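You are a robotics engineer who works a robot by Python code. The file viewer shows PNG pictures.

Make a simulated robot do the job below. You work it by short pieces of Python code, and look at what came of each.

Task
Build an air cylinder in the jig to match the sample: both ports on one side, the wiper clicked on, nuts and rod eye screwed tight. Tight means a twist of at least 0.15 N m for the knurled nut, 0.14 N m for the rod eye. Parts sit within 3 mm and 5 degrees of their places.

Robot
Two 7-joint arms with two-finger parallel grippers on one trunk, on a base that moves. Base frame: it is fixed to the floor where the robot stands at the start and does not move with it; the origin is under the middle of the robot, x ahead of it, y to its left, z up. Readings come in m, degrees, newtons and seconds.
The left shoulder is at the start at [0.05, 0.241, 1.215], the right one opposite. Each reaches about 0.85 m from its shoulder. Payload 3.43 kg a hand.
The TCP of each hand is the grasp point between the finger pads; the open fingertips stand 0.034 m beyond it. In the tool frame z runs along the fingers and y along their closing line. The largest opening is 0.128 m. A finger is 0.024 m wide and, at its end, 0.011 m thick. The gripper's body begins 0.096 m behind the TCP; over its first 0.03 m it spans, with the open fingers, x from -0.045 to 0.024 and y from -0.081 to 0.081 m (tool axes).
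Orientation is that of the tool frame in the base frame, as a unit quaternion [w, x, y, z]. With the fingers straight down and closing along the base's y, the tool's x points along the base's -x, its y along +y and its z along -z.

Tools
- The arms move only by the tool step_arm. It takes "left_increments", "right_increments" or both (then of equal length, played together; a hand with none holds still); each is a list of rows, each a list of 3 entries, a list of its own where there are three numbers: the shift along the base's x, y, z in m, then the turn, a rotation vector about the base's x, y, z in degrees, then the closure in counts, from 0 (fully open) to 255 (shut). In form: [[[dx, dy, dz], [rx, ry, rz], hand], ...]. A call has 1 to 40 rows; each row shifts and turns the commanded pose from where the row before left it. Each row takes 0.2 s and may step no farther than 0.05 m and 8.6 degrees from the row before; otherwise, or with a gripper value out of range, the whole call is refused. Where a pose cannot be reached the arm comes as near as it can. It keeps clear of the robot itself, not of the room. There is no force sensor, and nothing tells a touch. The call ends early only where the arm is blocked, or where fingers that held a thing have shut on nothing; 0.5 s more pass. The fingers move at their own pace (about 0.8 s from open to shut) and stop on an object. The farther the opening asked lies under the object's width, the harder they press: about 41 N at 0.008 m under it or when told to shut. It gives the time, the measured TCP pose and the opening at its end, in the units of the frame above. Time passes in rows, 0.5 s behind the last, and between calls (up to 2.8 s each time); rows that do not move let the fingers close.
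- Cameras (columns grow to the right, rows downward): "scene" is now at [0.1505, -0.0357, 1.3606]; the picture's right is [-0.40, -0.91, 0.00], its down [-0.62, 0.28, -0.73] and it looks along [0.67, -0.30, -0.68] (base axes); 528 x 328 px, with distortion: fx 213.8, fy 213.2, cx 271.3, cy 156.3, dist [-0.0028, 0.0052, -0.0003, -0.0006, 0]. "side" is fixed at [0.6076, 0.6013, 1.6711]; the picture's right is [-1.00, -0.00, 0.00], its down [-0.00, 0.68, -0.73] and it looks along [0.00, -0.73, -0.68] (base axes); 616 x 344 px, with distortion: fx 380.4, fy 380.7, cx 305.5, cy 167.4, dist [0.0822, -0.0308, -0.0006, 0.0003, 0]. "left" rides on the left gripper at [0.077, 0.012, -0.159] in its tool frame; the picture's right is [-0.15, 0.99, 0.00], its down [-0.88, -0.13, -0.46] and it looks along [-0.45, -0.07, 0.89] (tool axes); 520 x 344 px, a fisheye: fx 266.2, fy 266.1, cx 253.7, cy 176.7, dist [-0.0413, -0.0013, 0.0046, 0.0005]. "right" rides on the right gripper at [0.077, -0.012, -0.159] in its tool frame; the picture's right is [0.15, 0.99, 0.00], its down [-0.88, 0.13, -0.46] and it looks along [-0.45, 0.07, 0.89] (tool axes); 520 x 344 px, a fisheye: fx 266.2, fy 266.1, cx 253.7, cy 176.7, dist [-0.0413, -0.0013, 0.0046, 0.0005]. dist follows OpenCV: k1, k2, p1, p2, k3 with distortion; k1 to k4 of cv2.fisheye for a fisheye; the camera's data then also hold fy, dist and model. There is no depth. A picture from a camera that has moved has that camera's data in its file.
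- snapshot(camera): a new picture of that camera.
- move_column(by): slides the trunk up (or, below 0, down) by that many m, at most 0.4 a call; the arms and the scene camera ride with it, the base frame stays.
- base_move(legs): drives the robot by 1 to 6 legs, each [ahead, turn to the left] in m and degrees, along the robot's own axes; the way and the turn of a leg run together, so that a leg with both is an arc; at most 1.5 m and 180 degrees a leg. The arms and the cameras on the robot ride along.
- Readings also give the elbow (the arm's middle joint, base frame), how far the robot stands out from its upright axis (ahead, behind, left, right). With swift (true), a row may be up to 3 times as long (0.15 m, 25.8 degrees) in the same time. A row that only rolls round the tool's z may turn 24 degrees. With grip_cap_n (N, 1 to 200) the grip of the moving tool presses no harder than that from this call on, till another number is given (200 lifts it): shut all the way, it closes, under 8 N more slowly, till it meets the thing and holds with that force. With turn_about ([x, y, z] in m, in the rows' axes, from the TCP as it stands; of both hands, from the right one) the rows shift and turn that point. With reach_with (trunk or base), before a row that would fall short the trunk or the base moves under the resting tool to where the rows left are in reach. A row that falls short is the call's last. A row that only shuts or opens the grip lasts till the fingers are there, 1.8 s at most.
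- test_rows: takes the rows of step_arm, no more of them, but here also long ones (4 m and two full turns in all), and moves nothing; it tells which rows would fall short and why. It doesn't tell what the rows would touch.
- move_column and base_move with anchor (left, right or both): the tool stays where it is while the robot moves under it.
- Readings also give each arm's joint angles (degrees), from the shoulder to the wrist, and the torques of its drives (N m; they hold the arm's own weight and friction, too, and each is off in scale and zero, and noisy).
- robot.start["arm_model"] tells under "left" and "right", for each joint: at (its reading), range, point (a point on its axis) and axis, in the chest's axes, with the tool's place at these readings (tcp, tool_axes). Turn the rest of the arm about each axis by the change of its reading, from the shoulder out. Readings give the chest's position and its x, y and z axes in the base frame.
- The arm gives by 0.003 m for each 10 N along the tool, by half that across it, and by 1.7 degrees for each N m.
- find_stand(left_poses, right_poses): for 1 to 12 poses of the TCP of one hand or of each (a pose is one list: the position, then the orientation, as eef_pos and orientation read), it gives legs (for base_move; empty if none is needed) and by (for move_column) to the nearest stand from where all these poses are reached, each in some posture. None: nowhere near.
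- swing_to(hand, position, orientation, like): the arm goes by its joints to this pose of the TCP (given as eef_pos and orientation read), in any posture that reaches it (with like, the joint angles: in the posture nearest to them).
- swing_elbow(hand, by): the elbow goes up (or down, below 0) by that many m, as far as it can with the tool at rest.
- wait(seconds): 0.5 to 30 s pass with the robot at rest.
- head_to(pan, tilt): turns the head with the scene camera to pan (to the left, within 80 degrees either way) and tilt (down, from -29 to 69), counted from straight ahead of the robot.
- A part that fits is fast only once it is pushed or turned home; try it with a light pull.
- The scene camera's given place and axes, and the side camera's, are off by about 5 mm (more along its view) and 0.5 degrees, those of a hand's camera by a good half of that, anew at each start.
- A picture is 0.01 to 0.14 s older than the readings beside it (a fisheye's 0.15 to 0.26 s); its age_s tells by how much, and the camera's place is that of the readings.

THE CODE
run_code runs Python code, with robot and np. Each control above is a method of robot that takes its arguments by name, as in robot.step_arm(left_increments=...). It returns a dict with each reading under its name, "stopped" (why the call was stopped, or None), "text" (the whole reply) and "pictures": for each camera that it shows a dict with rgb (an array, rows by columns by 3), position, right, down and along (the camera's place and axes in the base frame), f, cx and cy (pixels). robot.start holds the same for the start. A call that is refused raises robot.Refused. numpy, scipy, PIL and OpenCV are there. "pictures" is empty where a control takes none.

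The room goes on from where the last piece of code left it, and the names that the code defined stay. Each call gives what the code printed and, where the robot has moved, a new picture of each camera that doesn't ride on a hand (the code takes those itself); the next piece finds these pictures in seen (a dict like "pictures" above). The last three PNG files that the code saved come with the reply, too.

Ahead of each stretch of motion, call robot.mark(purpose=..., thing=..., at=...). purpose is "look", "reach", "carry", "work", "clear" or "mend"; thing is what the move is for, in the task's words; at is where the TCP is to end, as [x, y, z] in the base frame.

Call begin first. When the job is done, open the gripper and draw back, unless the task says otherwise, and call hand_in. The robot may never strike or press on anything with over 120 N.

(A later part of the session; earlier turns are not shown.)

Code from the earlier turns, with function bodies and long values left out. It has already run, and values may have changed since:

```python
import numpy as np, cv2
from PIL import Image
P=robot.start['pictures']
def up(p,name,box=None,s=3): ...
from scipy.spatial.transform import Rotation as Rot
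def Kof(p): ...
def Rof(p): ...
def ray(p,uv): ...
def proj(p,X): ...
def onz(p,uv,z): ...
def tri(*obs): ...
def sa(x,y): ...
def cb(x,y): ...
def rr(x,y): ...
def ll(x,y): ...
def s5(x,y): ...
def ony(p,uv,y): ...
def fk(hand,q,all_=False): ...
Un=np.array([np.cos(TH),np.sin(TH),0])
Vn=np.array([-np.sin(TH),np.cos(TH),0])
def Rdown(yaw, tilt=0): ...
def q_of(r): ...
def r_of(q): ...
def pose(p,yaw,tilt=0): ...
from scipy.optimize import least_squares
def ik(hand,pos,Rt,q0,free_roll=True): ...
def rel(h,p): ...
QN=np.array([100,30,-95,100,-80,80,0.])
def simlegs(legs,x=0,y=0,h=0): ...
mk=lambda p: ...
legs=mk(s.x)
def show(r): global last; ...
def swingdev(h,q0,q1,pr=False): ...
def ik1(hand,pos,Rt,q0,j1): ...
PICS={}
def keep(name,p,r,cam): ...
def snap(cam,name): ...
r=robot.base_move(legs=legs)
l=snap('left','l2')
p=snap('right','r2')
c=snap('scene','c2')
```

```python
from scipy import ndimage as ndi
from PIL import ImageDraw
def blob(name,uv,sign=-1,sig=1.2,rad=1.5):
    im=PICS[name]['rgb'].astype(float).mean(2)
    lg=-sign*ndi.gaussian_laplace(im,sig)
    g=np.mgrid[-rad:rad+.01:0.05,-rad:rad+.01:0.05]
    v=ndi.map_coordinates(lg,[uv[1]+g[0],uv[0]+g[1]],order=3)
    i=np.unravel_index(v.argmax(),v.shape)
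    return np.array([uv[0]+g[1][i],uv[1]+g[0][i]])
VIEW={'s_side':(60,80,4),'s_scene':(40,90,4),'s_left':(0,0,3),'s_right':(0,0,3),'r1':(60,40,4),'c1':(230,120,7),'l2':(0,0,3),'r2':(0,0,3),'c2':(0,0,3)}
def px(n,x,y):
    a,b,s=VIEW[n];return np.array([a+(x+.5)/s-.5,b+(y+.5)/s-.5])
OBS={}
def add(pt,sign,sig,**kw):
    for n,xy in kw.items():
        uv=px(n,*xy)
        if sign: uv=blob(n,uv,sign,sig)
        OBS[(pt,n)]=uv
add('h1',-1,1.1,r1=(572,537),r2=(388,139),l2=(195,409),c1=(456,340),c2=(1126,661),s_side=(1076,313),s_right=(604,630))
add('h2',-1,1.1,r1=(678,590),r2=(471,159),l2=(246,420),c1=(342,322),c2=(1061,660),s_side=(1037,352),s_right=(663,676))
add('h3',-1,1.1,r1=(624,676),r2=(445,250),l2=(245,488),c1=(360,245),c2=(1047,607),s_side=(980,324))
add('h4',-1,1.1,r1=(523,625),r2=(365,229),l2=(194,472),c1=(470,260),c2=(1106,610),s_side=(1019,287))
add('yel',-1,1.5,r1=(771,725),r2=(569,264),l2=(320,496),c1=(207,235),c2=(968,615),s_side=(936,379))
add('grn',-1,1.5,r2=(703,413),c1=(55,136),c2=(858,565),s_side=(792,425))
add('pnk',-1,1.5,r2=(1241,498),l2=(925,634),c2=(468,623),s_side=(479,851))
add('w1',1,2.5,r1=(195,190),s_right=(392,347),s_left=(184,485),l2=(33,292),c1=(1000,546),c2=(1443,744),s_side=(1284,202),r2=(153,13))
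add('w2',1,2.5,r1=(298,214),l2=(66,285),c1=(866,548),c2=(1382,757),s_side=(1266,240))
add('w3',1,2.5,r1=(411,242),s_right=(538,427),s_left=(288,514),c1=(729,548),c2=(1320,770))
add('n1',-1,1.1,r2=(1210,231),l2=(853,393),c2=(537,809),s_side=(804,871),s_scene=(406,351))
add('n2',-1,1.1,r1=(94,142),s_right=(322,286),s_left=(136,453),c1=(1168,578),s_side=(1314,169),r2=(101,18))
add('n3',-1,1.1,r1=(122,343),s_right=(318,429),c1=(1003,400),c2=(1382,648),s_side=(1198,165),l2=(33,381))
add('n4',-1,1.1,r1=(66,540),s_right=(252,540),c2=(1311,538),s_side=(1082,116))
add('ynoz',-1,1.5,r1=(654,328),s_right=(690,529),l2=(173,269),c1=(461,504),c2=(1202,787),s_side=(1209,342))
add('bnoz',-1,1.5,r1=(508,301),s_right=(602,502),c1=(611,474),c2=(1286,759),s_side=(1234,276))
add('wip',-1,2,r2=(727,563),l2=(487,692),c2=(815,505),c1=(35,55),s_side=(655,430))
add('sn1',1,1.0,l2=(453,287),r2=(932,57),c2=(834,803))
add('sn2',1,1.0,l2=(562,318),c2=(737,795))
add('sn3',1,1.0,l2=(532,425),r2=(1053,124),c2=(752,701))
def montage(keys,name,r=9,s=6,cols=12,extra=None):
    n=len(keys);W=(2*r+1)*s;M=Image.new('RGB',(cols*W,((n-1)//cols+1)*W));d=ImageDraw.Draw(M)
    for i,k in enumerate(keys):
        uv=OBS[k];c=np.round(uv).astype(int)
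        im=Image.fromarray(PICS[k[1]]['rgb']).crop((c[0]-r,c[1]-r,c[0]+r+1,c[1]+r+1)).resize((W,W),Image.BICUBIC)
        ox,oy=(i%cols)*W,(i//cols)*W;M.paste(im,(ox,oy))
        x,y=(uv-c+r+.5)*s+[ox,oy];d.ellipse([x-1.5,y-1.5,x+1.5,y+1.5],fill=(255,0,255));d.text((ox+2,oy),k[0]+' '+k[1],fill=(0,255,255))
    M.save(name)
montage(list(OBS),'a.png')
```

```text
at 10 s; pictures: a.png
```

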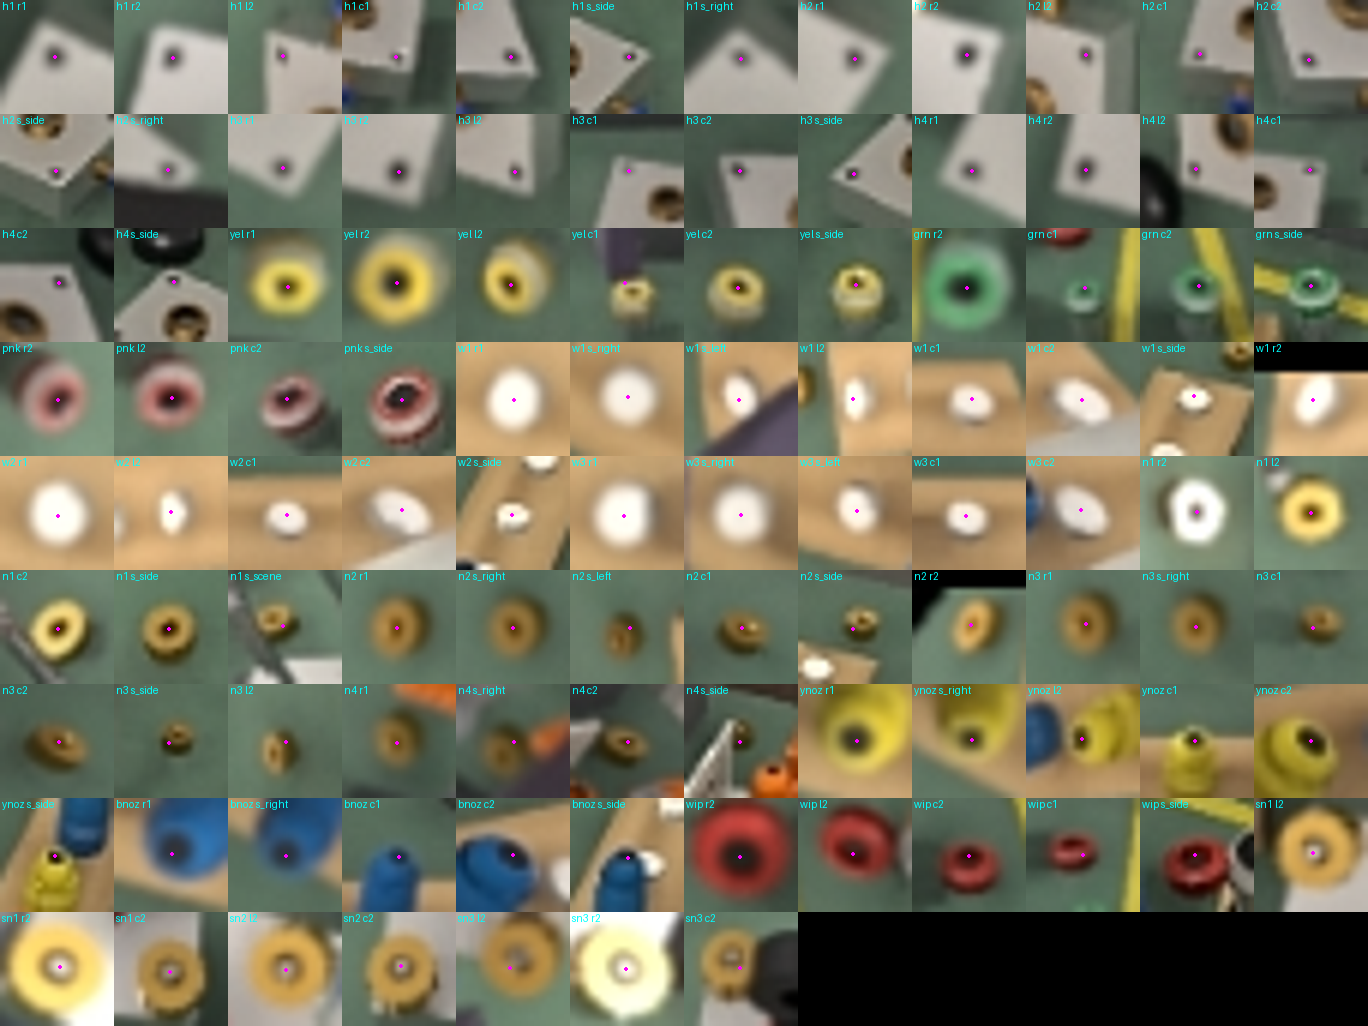

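```python
for k in [('yel','c1'),('n1','s_scene'),('n2','s_left'),('n2','s_side'),('n3','c1'),('n3','s_side'),('n3','l2'),('n4','s_right'),('n4','s_side'),('wip','c1')]: OBS.pop(k)
OBS[('sn3','l2')]=px('l2',533,421);OBS[('sn3','c2')]=px('c2',752,701)
CAL={c:np.zeros(6) for c in('left','right','scene','side')}
def cor(p,d=None,e=None):
    if isinstance(p,str): p=PICS[p]
    d=CAL[p['cam']] if d is None else d
    R0=Rof(p);U_,_,V_=np.linalg.svd(R0);R0=U_@V_
    pos=p['position']+R0@d[:3]/1000;R1=R0@Rot.from_rotvec(np.radians(d[3:])).as_matrix()
    if e is not None:
        Re=Rot.from_rotvec(np.radians(e[3:])).as_matrix()
        c=p.get(p['cam']+'_pos',pos)
        pos=c+Re@(pos-c)+e[:3]/1000;R1=Re@R1
    q=dict(p);q['position']=pos;q['right'],q['down'],q['along']=R1.T;return q
def BA(pr=True):
    global PT,PE
    pts=sorted({k[0] for k in OBS});pts=[a for a in pts if sum(k[0]==a for k in OBS)>1]
    pics=sorted({k[1] for k in OBS});cams=list(CAL)
    X0=np.array([tri(*[(cor(k[1]),OBS[k]) for k in OBS if k[0]==a])[0] for a in pts])*1000
    idx={n:[i for i,a in enumerate(pts) if (a,n) in OBS] for n in pics}
    uv={n:np.array([OBS[(pts[i],n)] for i in idx[n]]) for n in pics}
    sc=np.array([[2,2,2,.25,.25,.25]]*2+[[4,4,6,.45,.45,.45]]*2)
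    def f(x):
        D=x[:24].reshape(4,6);E=x[24:24+6*len(pics)].reshape(-1,6);X=x[24+6*len(pics):].reshape(-1,3)/1000
        o=[]
        for j,n in enumerate(pics):
            if not idx[n]: continue
            e=((proj(cor(n,D[cams.index(PICS[n]['cam'])],E[j]),X[idx[n]])-uv[n])/0.3).ravel()
            o.append(np.sign(e)*np.sqrt(8*(np.sqrt(1+e**2/4)-1)))
        return np.concatenate(o+[(D/sc).ravel(),(E/[.3,.3,.3,.07,.07,.07]).ravel()])
    s=least_squares(f,np.r_[np.array([CAL[c] for c in cams]).ravel(),np.zeros(6*len(pics)),X0.ravel()],method='lm')
    sd=np.sqrt(np.diag(np.linalg.inv(s.jac.T@s.jac)));x=s.x
    for i,c in enumerate(cams): CAL[c]=x[6*i:6*i+6];print(c,CAL[c].round(2),sd[6*i:6*i+6].round(2))
    PE={n:x[24+6*j:30+6*j] for j,n in enumerate(pics)}
    PT=dict(zip(pts,x[24+6*len(pics):].reshape(-1,3)/1000));PS=dict(zip(pts,sd[24+6*len(pics):].reshape(-1,3)))
    for n in pics:
        if not idx[n]: continue
        e=proj(cor(n,None,PE[n]),[PT[pts[i]] for i in idx[n]])-uv[n]
        if pr: print(n,PE[n].round(2),'rms',np.sqrt((e**2).mean()).round(2),[(pts[i],v.round(1)) for i,v in zip(idx[n],e) if np.abs(v).max()>0.9])
    if pr:
        for a in pts: print(a,PT[a],PS[a].round(1))
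BA()
```

```text
left [-0.51  0.24  3.04  0.14 -0.34 -0.  ] [1.48 1.47 1.45 0.16 0.15 0.12]
right [ 0.87 -1.48 -3.18  0.15  0.42  0.05] [1.33 1.36 1.45 0.14 0.15 0.11]
scene [  3.23  -0.18 -14.    -0.17   0.25  -0.56] [1.63 1.75 1.55 0.18 0.14 0.14]
side [ 1.45  0.77 10.31  0.04 -0.03 -0.08] [2.86 3.23 3.   0.19 0.16 0.17]
c1 [-0.09 -0.02  0.08 -0.04  0.04 -0.01] rms 0.23 []
c2 [ 0.06  0.   -0.05  0.02 -0.03  0.02] rms 0.15 []
l2 [ 0.16  0.07 -0.12  0.03 -0.02  0.05] rms 2.12 [('sn1', array([10. ,  5.1]))]
r1 [-0.19  0.73 -0.52  0.29  0.06 -0.  ] rms 0.18 []
r2 [-0.06 -0.25  0.29 -0.08  0.01 -0.01] rms 2.75 [('sn1', array([ -0.2, -14. ]))]
s_left [-0.11 -0.11  0.06 -0.06  0.03 -0.06] rms 0.18 []
s_right [ 0.24 -0.4   0.28 -0.17 -0.09  0.02] rms 0.16 []
s_side [-0.01 -0.02 -0.02 -0.    0.    0.  ] rms 0.17 []
bnoz [ 0.4205 -0.2981  0.9154] [1.5 1.4 2. ]
grn [ 0.7487 -0.1703  0.8793] [1.5 1.7 2.4]
h1 [ 0.5389 -0.2971  0.8757] [1.5 1.5 2. ]
h2 [ 0.5698 -0.2534  0.8759] [1.5 1.5 2. ]
h3 [ 0.6136 -0.2847  0.8756] [1.5 1.6 2.1]
h4 [ 0.5824 -0.3286  0.8754] [1.5 1.5 2.2]
n1 [0.7095 0.1589 0.8581] [1.7 1.9 2.3]
n2 [ 0.3186 -0.5107  0.8588] [1.5 1.6 2.6]
n3 [ 0.421  -0.5179  0.859 ] [1.6 1.9 2.8]
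n4 [ 0.5224 -0.5954  0.8619] [1.8 3.4 3.8]
pnk [0.8883 0.1599 0.8791] [1.9 1.9 2.4]
sn1 [ 0.569  -0.0113  0.9367] [1.7 1.6 2.6]
sn2 [0.5877 0.0444 0.9946] [1.5 1.7 3.1]
sn3 [0.6284 0.0118 0.9946] [1.4 1.5 1.8]
w1 [ 0.3549 -0.4515  0.8688] [1.5 1.5 2.3]
w2 [ 0.3767 -0.4007  0.8681] [1.5 1.6 2.4]
w3 [ 0.3983 -0.3489  0.8678] [1.5 1.5 2.2]
wip [ 0.8527 -0.1879  0.8613] [1.8 1.8 2.7]
yel [ 0.6462 -0.2162  0.8801] [1.4 1.6 2.1]
ynoz [ 0.4423 -0.2459  0.8952] [1.5 1.5 1.9]
at 10 s; pictures: none, as the robot has not moved
```

```python
OBS[('sn4','r2')]=OBS.pop(('sn1','r2'));add('sn4',0,0,c2=(840,708))
BA(False);print({k:PT[k] for k in PT if k[:2]=='sn'})
def samp(p,X,order=3):
    uv=proj(p,X.reshape(-1,3));im=p['rgb'].astype(float)
    return np.stack([ndi.map_coordinates(im[...,c],[uv[:,1],uv[:,0]],order=order) for c in range(3)],-1).reshape(X.shape[:-1]+(3,))
def plane(p,c,ex,ey,half,n=500,grid=0.01,marks=(),circ=(),gam=1,label=''):
    if isinstance(p,str): label=p+' '+label;p=cor(p)
    c=np.array(c,float);ex=np.array(ex,float);ey=np.array(ey,float)
    g=((np.arange(n)+.5)/n*2-1)*half
    X=c+g[None,:,None]*ex-g[:,None,None]*ey
    a=np.clip(samp(p,X),0,255);a=255*(a/255)**gam
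    im=Image.fromarray(a.astype(np.uint8));d=ImageDraw.Draw(im);k=n/2/half
    if grid:
        m=int(half/grid)
        for i in range(-m,m+1):
            for j in range(-m,m+1):
                x,y=n/2+i*grid*k,n/2+j*grid*k;s=5 if i==j==0 else 1
                d.line([x-s,y,x+s,y],fill=(0,255,255));d.line([x,y-s,x,y+s],fill=(0,255,255))
    for q in marks:
        q=np.array(q)-c;x,y=n/2+q@ex*k,n/2-q@ey*k;d.ellipse([x-1,y-1,x+1,y+1],fill=(255,0,255))
    for q,r_ in circ:
        q=np.array(q)-c;x,y=n/2+q@ex*k,n/2-q@ey*k;d.ellipse([x-r_*k,y-r_*k,x+r_*k,y+r_*k],outline=(255,0,255))
    d.text((3,3),label,fill=(255,255,0));return im
def top(p,c,half,**k): return plane(p,c,(1,0,0),(0,1,0),half,**k)   # x to the right, y up
def elev(p,c,half,**k):
    q=cor(p) if isinstance(p,str) else p;d=np.array(c)-q['position'];d[2]=0;d/=np.linalg.norm(d)
    return plane(p,c,(d[1],-d[0],0),(0,0,1),half,**k)
def cat(ims,name,cols=3):
    w,h=ims[0].size;M=Image.new('RGB',(w*min(cols,len(ims)),h*((len(ims)-1)//cols+1)))
    for i,m in enumerate(ims): M.paste(m,((i%cols)*w,(i//cols)*h))
    M.save(name)
B=(0.889,-0.117,0.935)
cat([top(n,B,0.06) for n in('r2','c2','s_side')]+[elev(n,(0.889,-0.117,0.89),0.07) for n in('r2','c2','s_side')],'a.png')
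J=(0.616,0.137,0.88)
cat([top(n,J,0.06) for n in('l2','c2','s_side')]+[top(n,(0.616,0.137,1.0),0.06) for n in('l2','c2','r2')],'b.png')
cat([elev(n,(0.592,0.008,0.96),0.12,n=750) for n in('s_side','c1')],'c.png')
```

```text
left [-1.37  0.01  2.42  0.12 -0.25 -0.03] [1.47 1.46 1.45 0.16 0.15 0.12]
right [ 1.51 -1.32 -2.44  0.13  0.32  0.06] [1.32 1.36 1.45 0.14 0.15 0.11]
scene [  2.77  -0.79 -13.31  -0.22   0.29  -0.58] [1.58 1.69 1.54 0.17 0.14 0.14]
side [ 1.01  0.97  8.73  0.04 -0.03 -0.1 ] [2.87 3.23 3.01 0.19 0.16 0.17]
{'sn1': array([0.5533, 0.0027, 0.9977]), 'sn2': array([0.5872, 0.0447, 0.997 ]), 'sn3': array([0.6289, 0.0115, 0.9945]), 'sn4': array([ 0.5953, -0.031 ,  0.9958])}
at 10 s; pictures: a.png, b.png, c.png
```

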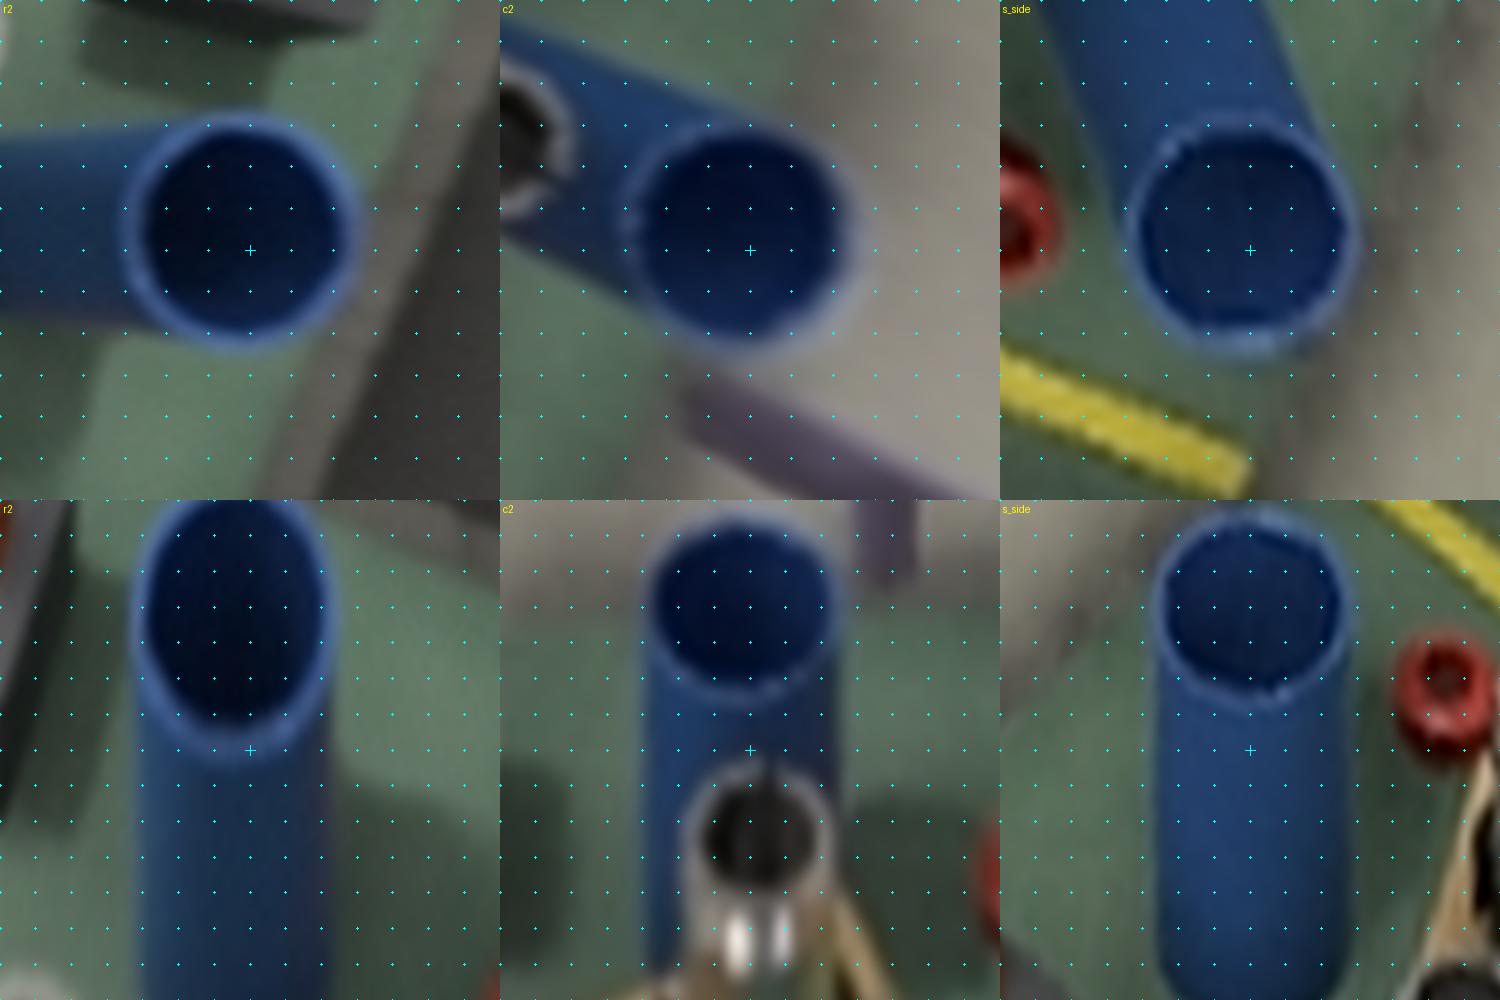

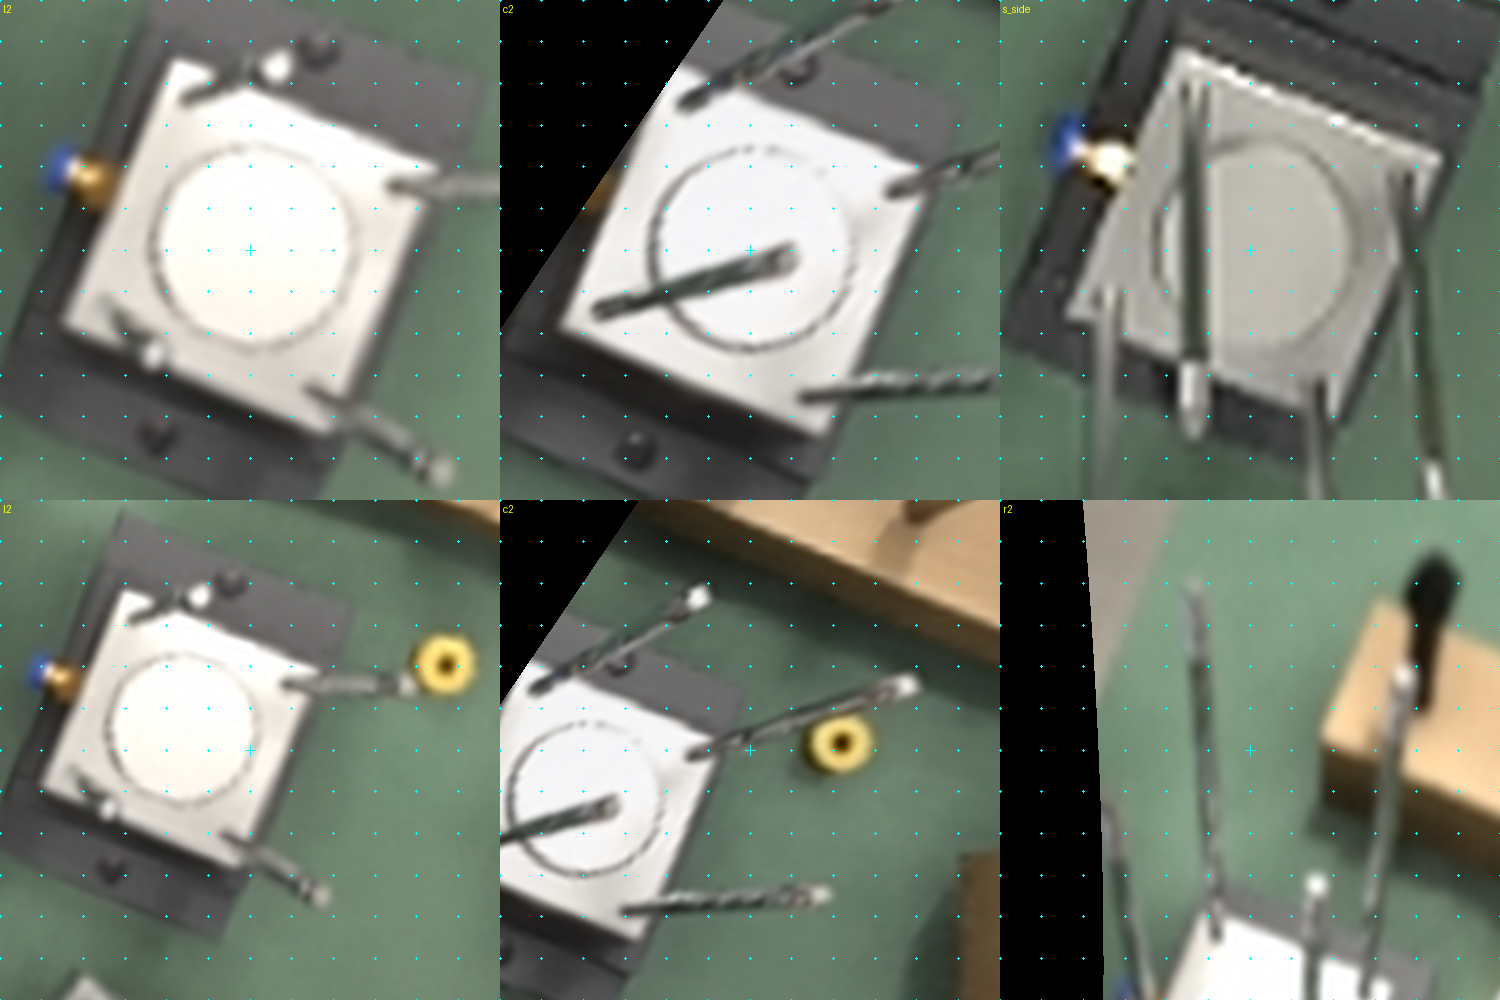

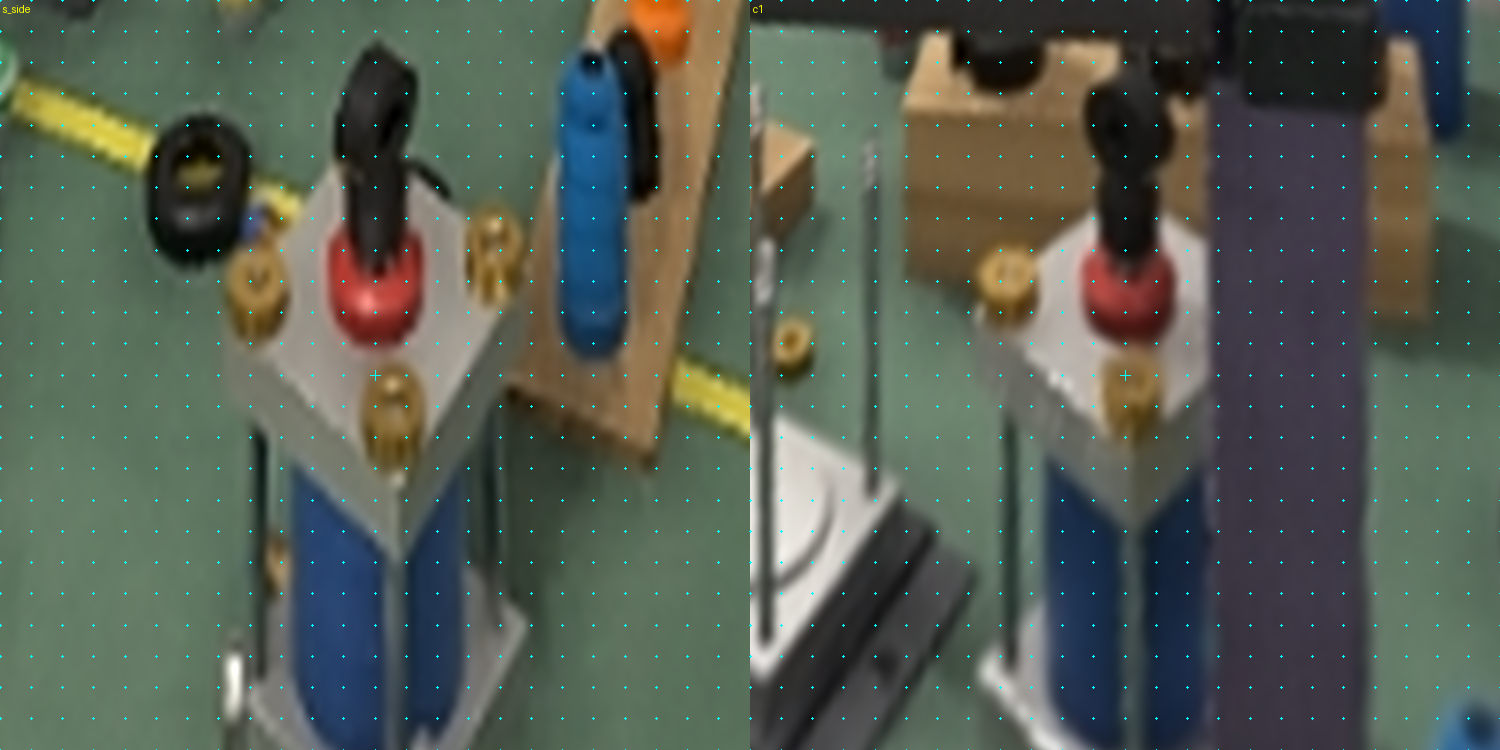

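```python
from scipy.spatial.transform import Slerp
def T3(*a): return tri(*[(cor(n),px(n,x,y)) for n,x,y in a])
def uvz(p): return np.array([p@Un,p@Vn,p[2]])
for nm,o in dict(d1=[('l2',982,524),('r2',1353,364),('c2',398,715)],d2=[('r2',1383,270),('c2',367,803),('s_side',743,912)],d3=[('l2',1005,312),('c2',362,932),('s_side',856,990)],
  sl1=[('l2',535,697),('r2',928,511),('c2',745,508)],sl3=[('l2',786,635),('r2',1228,440),('c2',557,594)],eye=[('r2',1226,594),('c2',466,558),('s_side',360,815)],seye=[('l2',452,388),('c2',790,706),('r2',1075,20)]).items():
    X,e=T3(*o);print(nm,X,uvz(X),e)
print('poster top L',tri((cor('s_side'),(208.5,62)),(cor('c1'),(254,30))),'R',tri((cor('s_side'),(281.5,4.5)),(cor('c2'),(456.5,43))))
def cnt(w): return float(np.clip(255*(1-w/0.128),0,255))
CMD={h:[np.array(last[h+'_eef_pos']),r_of(last[h+'_orientation']),0.0] for h in('left','right')}
def dense(h,wps,blend):
    # wps: (pos, rot or None, counts or None)
    K=[tuple(CMD[h])]
    for w in wps:
        w=tuple(w)+(None,)*(3-len(w))
        K.append((K[-1][0] if w[0] is None else np.array(w[0],float),K[-1][1] if w[1] is None else w[1],K[-1][2] if w[2] is None else w[2]))
    n=len(K)-1;Pk=np.array([k[0] for k in K]);sl=Slerp(np.arange(n+1),Rot.concatenate([k[1] for k in K]))
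    t=np.linspace(0,n,200*n+1);Pp=np.stack([np.interp(t,np.arange(n+1),Pk[:,i]) for i in range(3)],1)
    for i in range(1,n):
        la,lb=np.linalg.norm(Pk[i]-Pk[i-1]),np.linalg.norm(Pk[i+1]-Pk[i])
        if min(la,lb)<1e-4 or blend<=0: continue
        a,b=min(blend/la,.5),min(blend/lb,.5);A=Pk[i]+a*(Pk[i-1]-Pk[i]);B_=Pk[i]+b*(Pk[i+1]-Pk[i])
        m=(t>=i-a)&(t<=i+b);s=np.where(t[m]<i,.5*(t[m]-i+a)/a,.5+.5*(t[m]-i)/b)[:,None]
        Pp[m]=(1-s)**2*A+2*s*(1-s)*Pk[i]+s**2*B_
    return t,Pp,sl,np.array([k[2] for k in K],float)
def plan(paths,v=0.04,w=7.5,blend=0.05,nmin=2):
    D={h:dense(h,p,blend) for h,p in paths.items()};Ls={}
    for h,(t,Pp,sl,g) in D.items():
        Rs=sl(t);ds=np.maximum(np.linalg.norm(np.diff(Pp,axis=0),axis=1)/v,np.degrees((Rs[1:]*Rs[:-1].inv()).magnitude())/w)+1e-7
        Ls[h]=np.r_[0,np.cumsum(ds)]
    Lm=max(l[-1] for l in Ls.values());N=nmin
    def prof(N): i=np.arange(N);return np.minimum(1,np.minimum((i+1)/2.5,(N-i)/3.5))
    while prof(N).sum()<Lm: N+=1
    s=np.r_[0,np.cumsum(prof(N))]/prof(N).sum();rows={};ends={}
    for h,(t,Pp,sl,g) in D.items():
        tt=np.clip(np.interp(s*Ls[h][-1],Ls[h],t),0,t[-1]);Q=np.stack([np.interp(tt,t,Pp[:,i]) for i in range(3)],1);Rs=sl(tt);G=np.interp(tt,np.arange(len(g)),g)
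        rv=np.degrees((Rs[1:]*Rs[:-1].inv()).as_rotvec())
        rows[h+'_increments']=[[(Q[i+1]-Q[i]).tolist(),rv[i].tolist(),int(round(G[i+1]))] for i in range(N)]
        ends[h]=[Q[-1],Rs[-1],int(round(G[-1]))]
    return rows,ends
LOG=[]
def go(test=False,cap=None,left=None,right=None,quiet=False,**k):
    global last
    paths={h:p for h,p in(('left',left),('right',right)) if p is not None}
    rows,ends=plan(paths,**k);n=len(list(rows.values())[0])
    if test: print(n,'rows:',robot.test_rows(**rows)['text']);return
    r=robot.step_arm(**rows,**({'grip_cap_n':cap} if cap else {}));CMD.update(ends);last=r;LOG.append(r)
    if r['stopped']: print('STOPPED',r['stopped'])
    if not quiet:
        for h in paths: rep(h)
    return r
def eul(R_): return (R_*Rot.from_quat([0,1,0,0]).inv()).as_euler('ZYX',degrees=True)
def rep(h):
    r=last;Rm=r_of(r[h+'_orientation'])
    print(r['t'],h,r[h+'_eef_pos'],eul(Rm).round(2),'err mm',((np.array(r[h+'_eef_pos'])-CMD[h][0])*1000).round(1),'deg',np.degrees((Rm*CMD[h][1].inv()).as_rotvec()).round(2),'w',r[h+'_gripper_width'],'\n    q',r[h+'_joint angles'],'tau',r[h+'_joint torques'])
JC=np.array([0.6163,0.1378,0]);BC=np.array([0.887,-0.1128,0]);ez=np.array([0,0,1.])
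RL=Rdown(66.7,-78);print(RL.as_matrix())
PL=JC+0.15*Vn+0.98*ez
lp=[(JC+0.17*Vn+1.11*ez,Rdown(35,-48)),(PL,RL)]
rp=[(BC+1.03*ez,Rdown(-23),cnt(0.08))]
go(test=True,left=lp,right=rp)
```

```text
d1 [0.7796 0.2072 0.9431] [0.6341 0.4987 0.9431] [0.8, 0.9, 0.9]
d2 [0.7252 0.2304 0.949 ] [0.5749 0.4984 0.949 ] [0.7, 1.0, 0.9]
d3 [0.6702 0.2535 0.9153] [0.5152 0.4979 0.9153] [0.9, 0.8, 0.9]
sl1 [ 0.7857 -0.071   0.9825] [0.7497 0.2455 0.9825] [0.1, 1.0, 0.9]
sl3 [0.7869 0.0853 0.9828] [0.689  0.3896 0.9828] [0.9, 1.0, 1.8]
eye [0.954  0.1428 0.8897] [0.8197 0.5085 0.8897] [0.9, 1.2, 0.8]
seye [0.5913 0.0072 1.0487] [0.5402 0.2405 1.0487] [1.0, 0.9, 1.9]
poster top L (array([ 0.8551, -0.291 ,  1.1997]), [0.5, 0.5]) R (array([ 0.6904, -0.6675,  1.2041]), [0.4, 0.4])
[[-0.0822 -0.9184 -0.3869]
 [-0.191   0.3955 -0.8984]
 [ 0.9781  0.     -0.2079]]
17 rows: every row is in reach
at 10 s; pictures: scene, side
```

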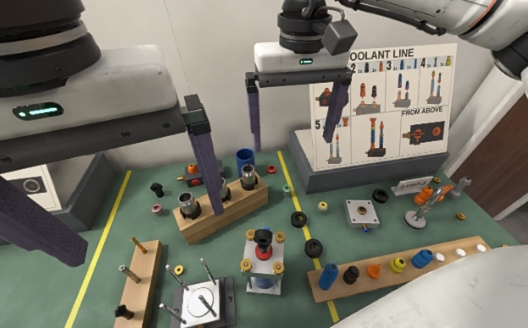

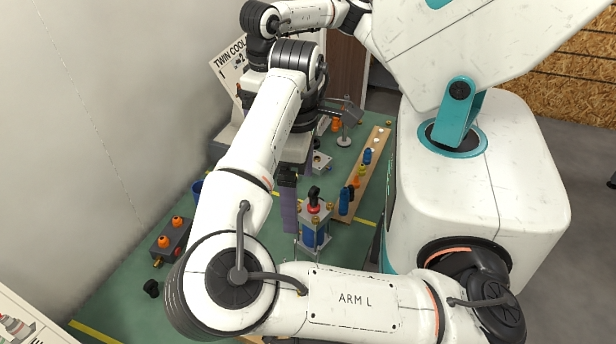

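```python
PL=JC+0.16*Vn+0.997*ez
lp=[(JC+0.17*Vn+1.12*ez,Rdown(35,-48)),(PL,RL)]
rp=[(BC+1.02*ez,Rdown(-23),cnt(0.08))]
rp=[(BC-0.03*Un+1.09*ez,Rdown(-23),cnt(0.09))]+rp
robot.mark(purpose='reach',thing='barrel',at=(BC+0.93*ez).tolist())
r=go(left=lp,right=rp);print(r['pictures'].keys(),r['left_elbow'],r['right_elbow'])
```

```text
13.9 left [0.681, 0.2841, 0.9971] [67.19 78.07  0.62] err mm [ 1.4 -0.7  0.1] deg [-0.01  0.15 -0.12] w 0.1278 
    q [61.2, 76.2, -88.0, 102.0, -17.9, 71.3, -111.2] tau [13.09, 3.08, 4.23, 0.79, 0.55, 0.28, 0.1]
13.9 right [0.8863, -0.1123, 1.0207] [-23.18   0.25   0.07] err mm [-0.7  0.5  0.7] deg [ 0.16  0.2  -0.18] w 0.0791 
    q [96.1, 17.2, -94.3, 53.3, -83.7, 91.5, -131.4] tau [11.6, 0.62, 3.49, 0.1, -0.01, 0.12, 0.03]
dict_keys([]) [0.5483, 0.6522, 1.1695] [0.6105, -0.2227, 1.2432]
at 14 s; pictures: scene, side
```

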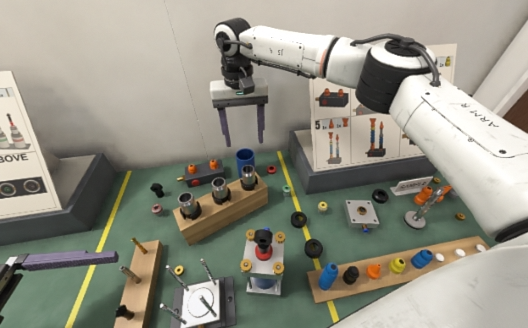

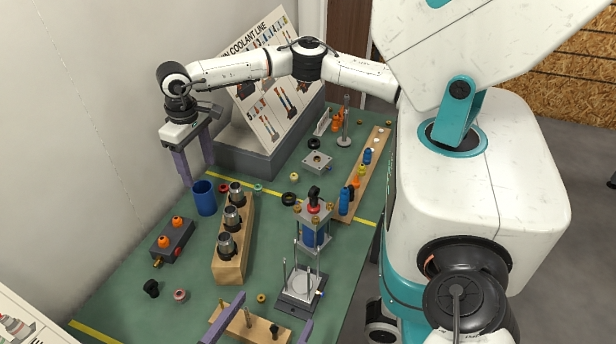

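```python
p=snap('right','r3');l=snap('left','l3');snap('scene','c3');snap('side','s3')
if 'right' in last['pictures']: print(last['pictures']['right']['position'],p['position'],last['pictures']['right']['along'],p['along'])
up(p,'a.png',None,3);up(l,'b.png',None,3)
cat([top('r3',BC+0.935*ez,0.06,circ=[(BC+0.935*ez,0.028),(BC+0.935*ez,0.025)]),top('r3',(0.8527,-0.188,0.861),0.03)],'c.png')
```

```text
at 14 s; pictures: a.png, b.png, c.png
```

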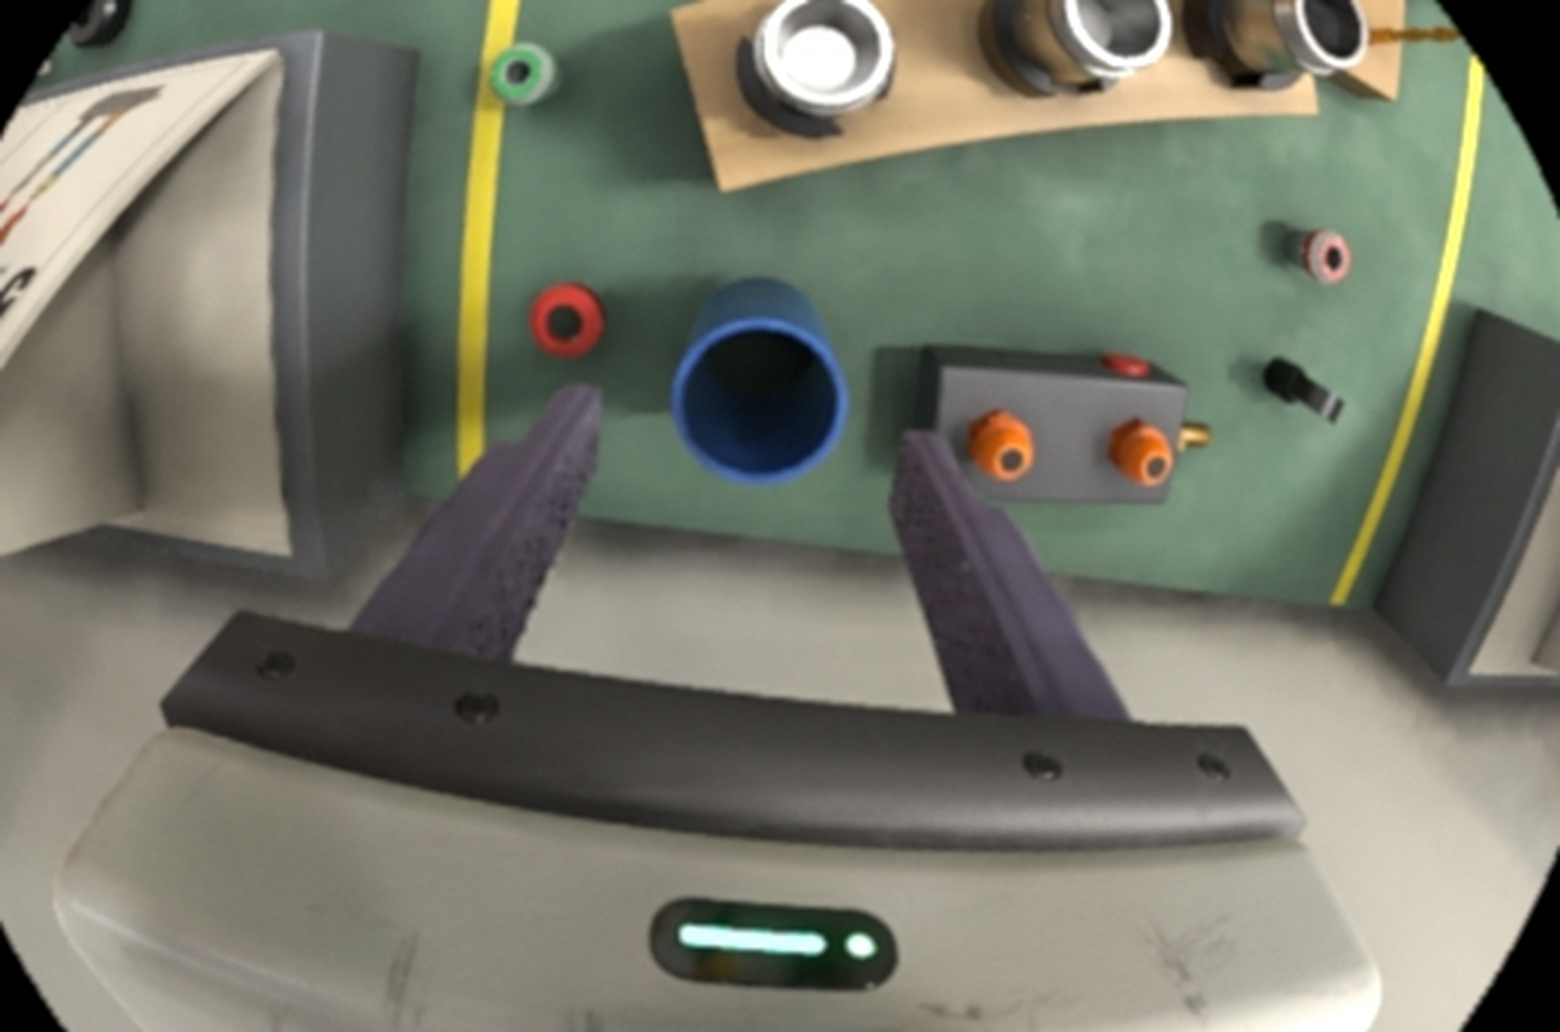

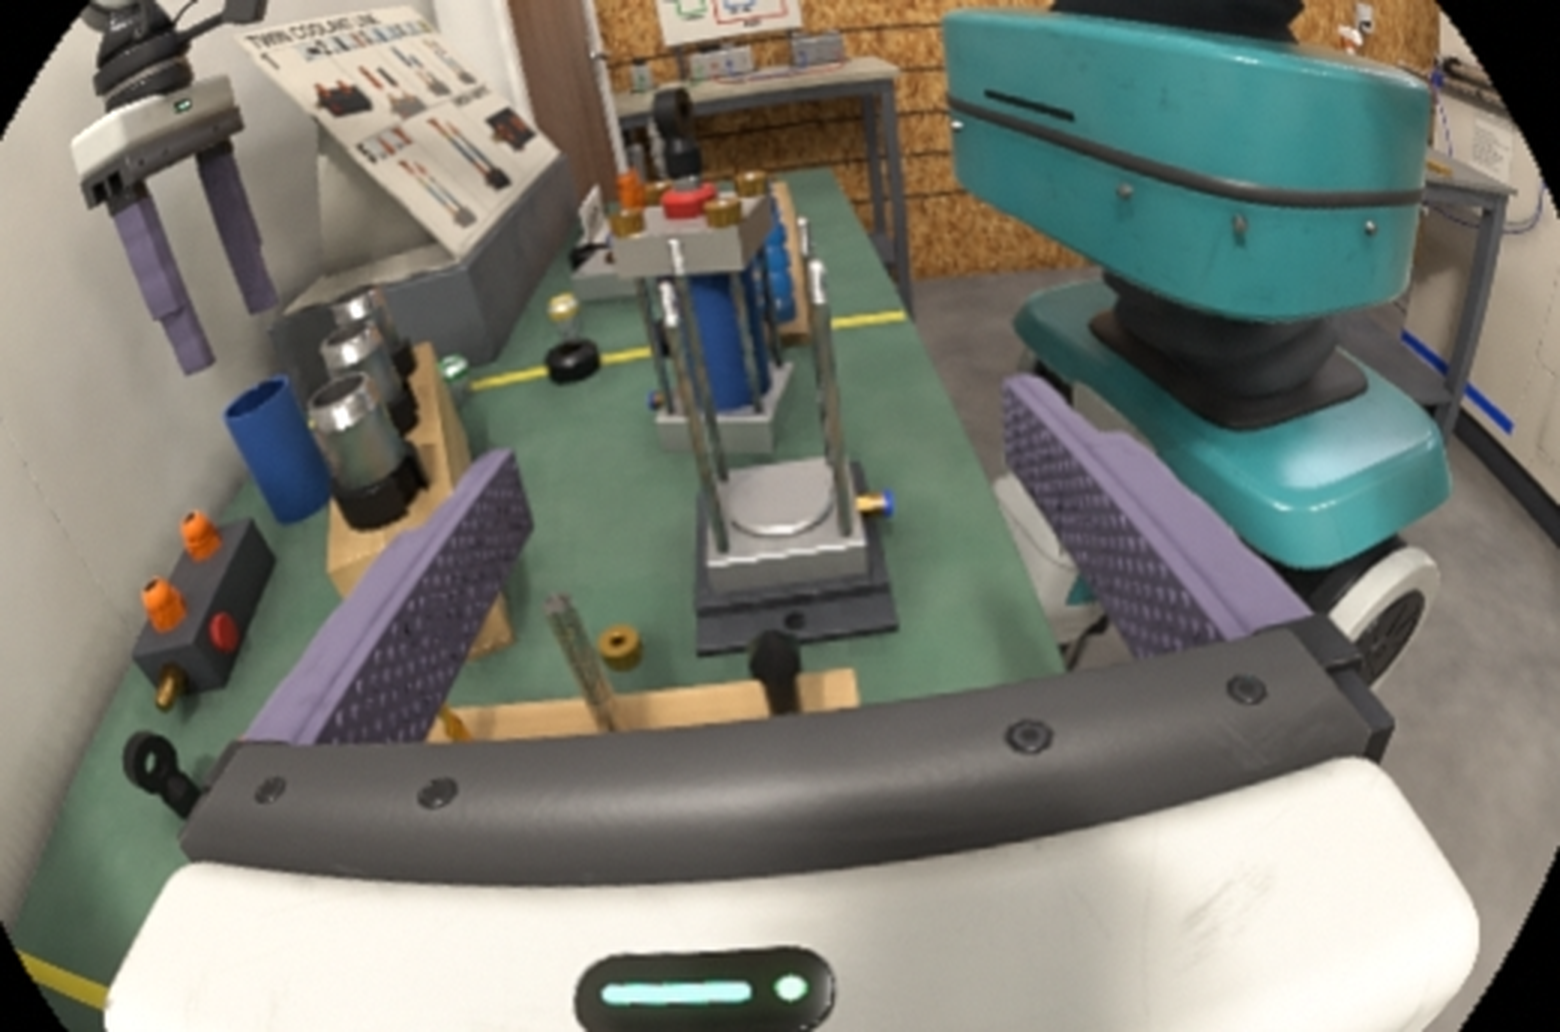

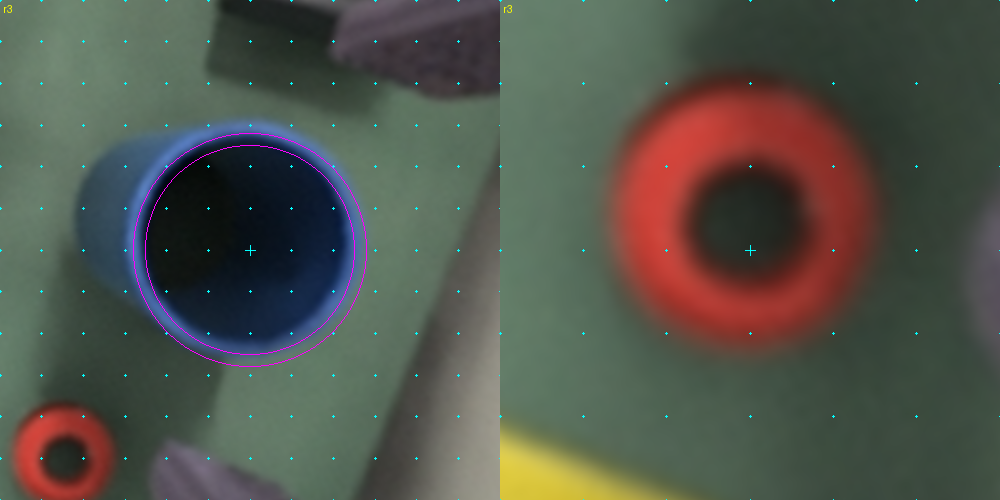

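```python
for n in('s_right','r1','r2','r3','s_left','l2','l3'):
    p=PICS[n];h=p['cam'];print(n,(p[h+'_R'].T@(p['position']-p[h+'_pos'])*1000).round(2),Rot.from_matrix(p[h+'_R'].T@Rof(p)).as_euler('ZYX',degrees=True).round(2),p[h+'_w'],p['position'].tolist())
def toolview(n,c,ex,ey,half,**k):
    p=PICS[n];h=k.pop('hand',p['cam']);A=p[h+'_R']
    return plane(n,p[h+'_pos']+A@np.array(c),A@np.array(ex),A@np.array(ey),half,**k)
cat([toolview(m,(0.012,0,0),(0,1,0),(0,0,1),0.08,**{'grid':0.008}).resize((750,750)) for m in('r2','r3')],'a.png')
cat([toolview(m,(0,s*PICS[m][PICS[m]['cam']+'_w']/2,0.01),(1,0,0),(0,0,-1),0.03,grid=0.004) for m,s in(('r2',1),('r2',-1),('r3',1),('r3',-1),('l3',1),('l3',-1))],'b.png')
up(PICS['c1'],'c.png',(170,90,260,225),7)
```

```text
s_right [  77.08  -12.4  -159.45] [ 81.67  -0.01 -27.13] 0.1283 [0.2207, -0.2366, 1.3225]
r1 [  77.62  -11.67 -159.23] [ 81.58  -0.17 -27.22] 0.1283 [0.3417, -0.1944, 1.2988]
r2 [  76.32  -12.48 -158.09] [ 81.48  -0.19 -27.2 ] 0.1283 [0.6234, -0.1067, 1.2985]
r3 [  76.28  -11.52 -157.49] [ 81.39  -0.1  -27.12] 0.0791 [0.8122, -0.0933, 1.1785]
s_left [  76.08   12.52 -158.73] [ 98.45  -0.13 -27.08] 0.1278 [0.2256, 0.0506, 1.3438]
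l2 [  77.79   10.87 -159.54] [ 98.33   0.1  -27.1 ] 0.1278 [0.5504, 0.1557, 1.344]
l3 [  77.48   12.84 -159.49] [ 98.38  -0.14 -27.15] 0.1278 [0.7251, 0.4176, 1.1059]
at 14 s; pictures: a.png, b.png, c.png
```

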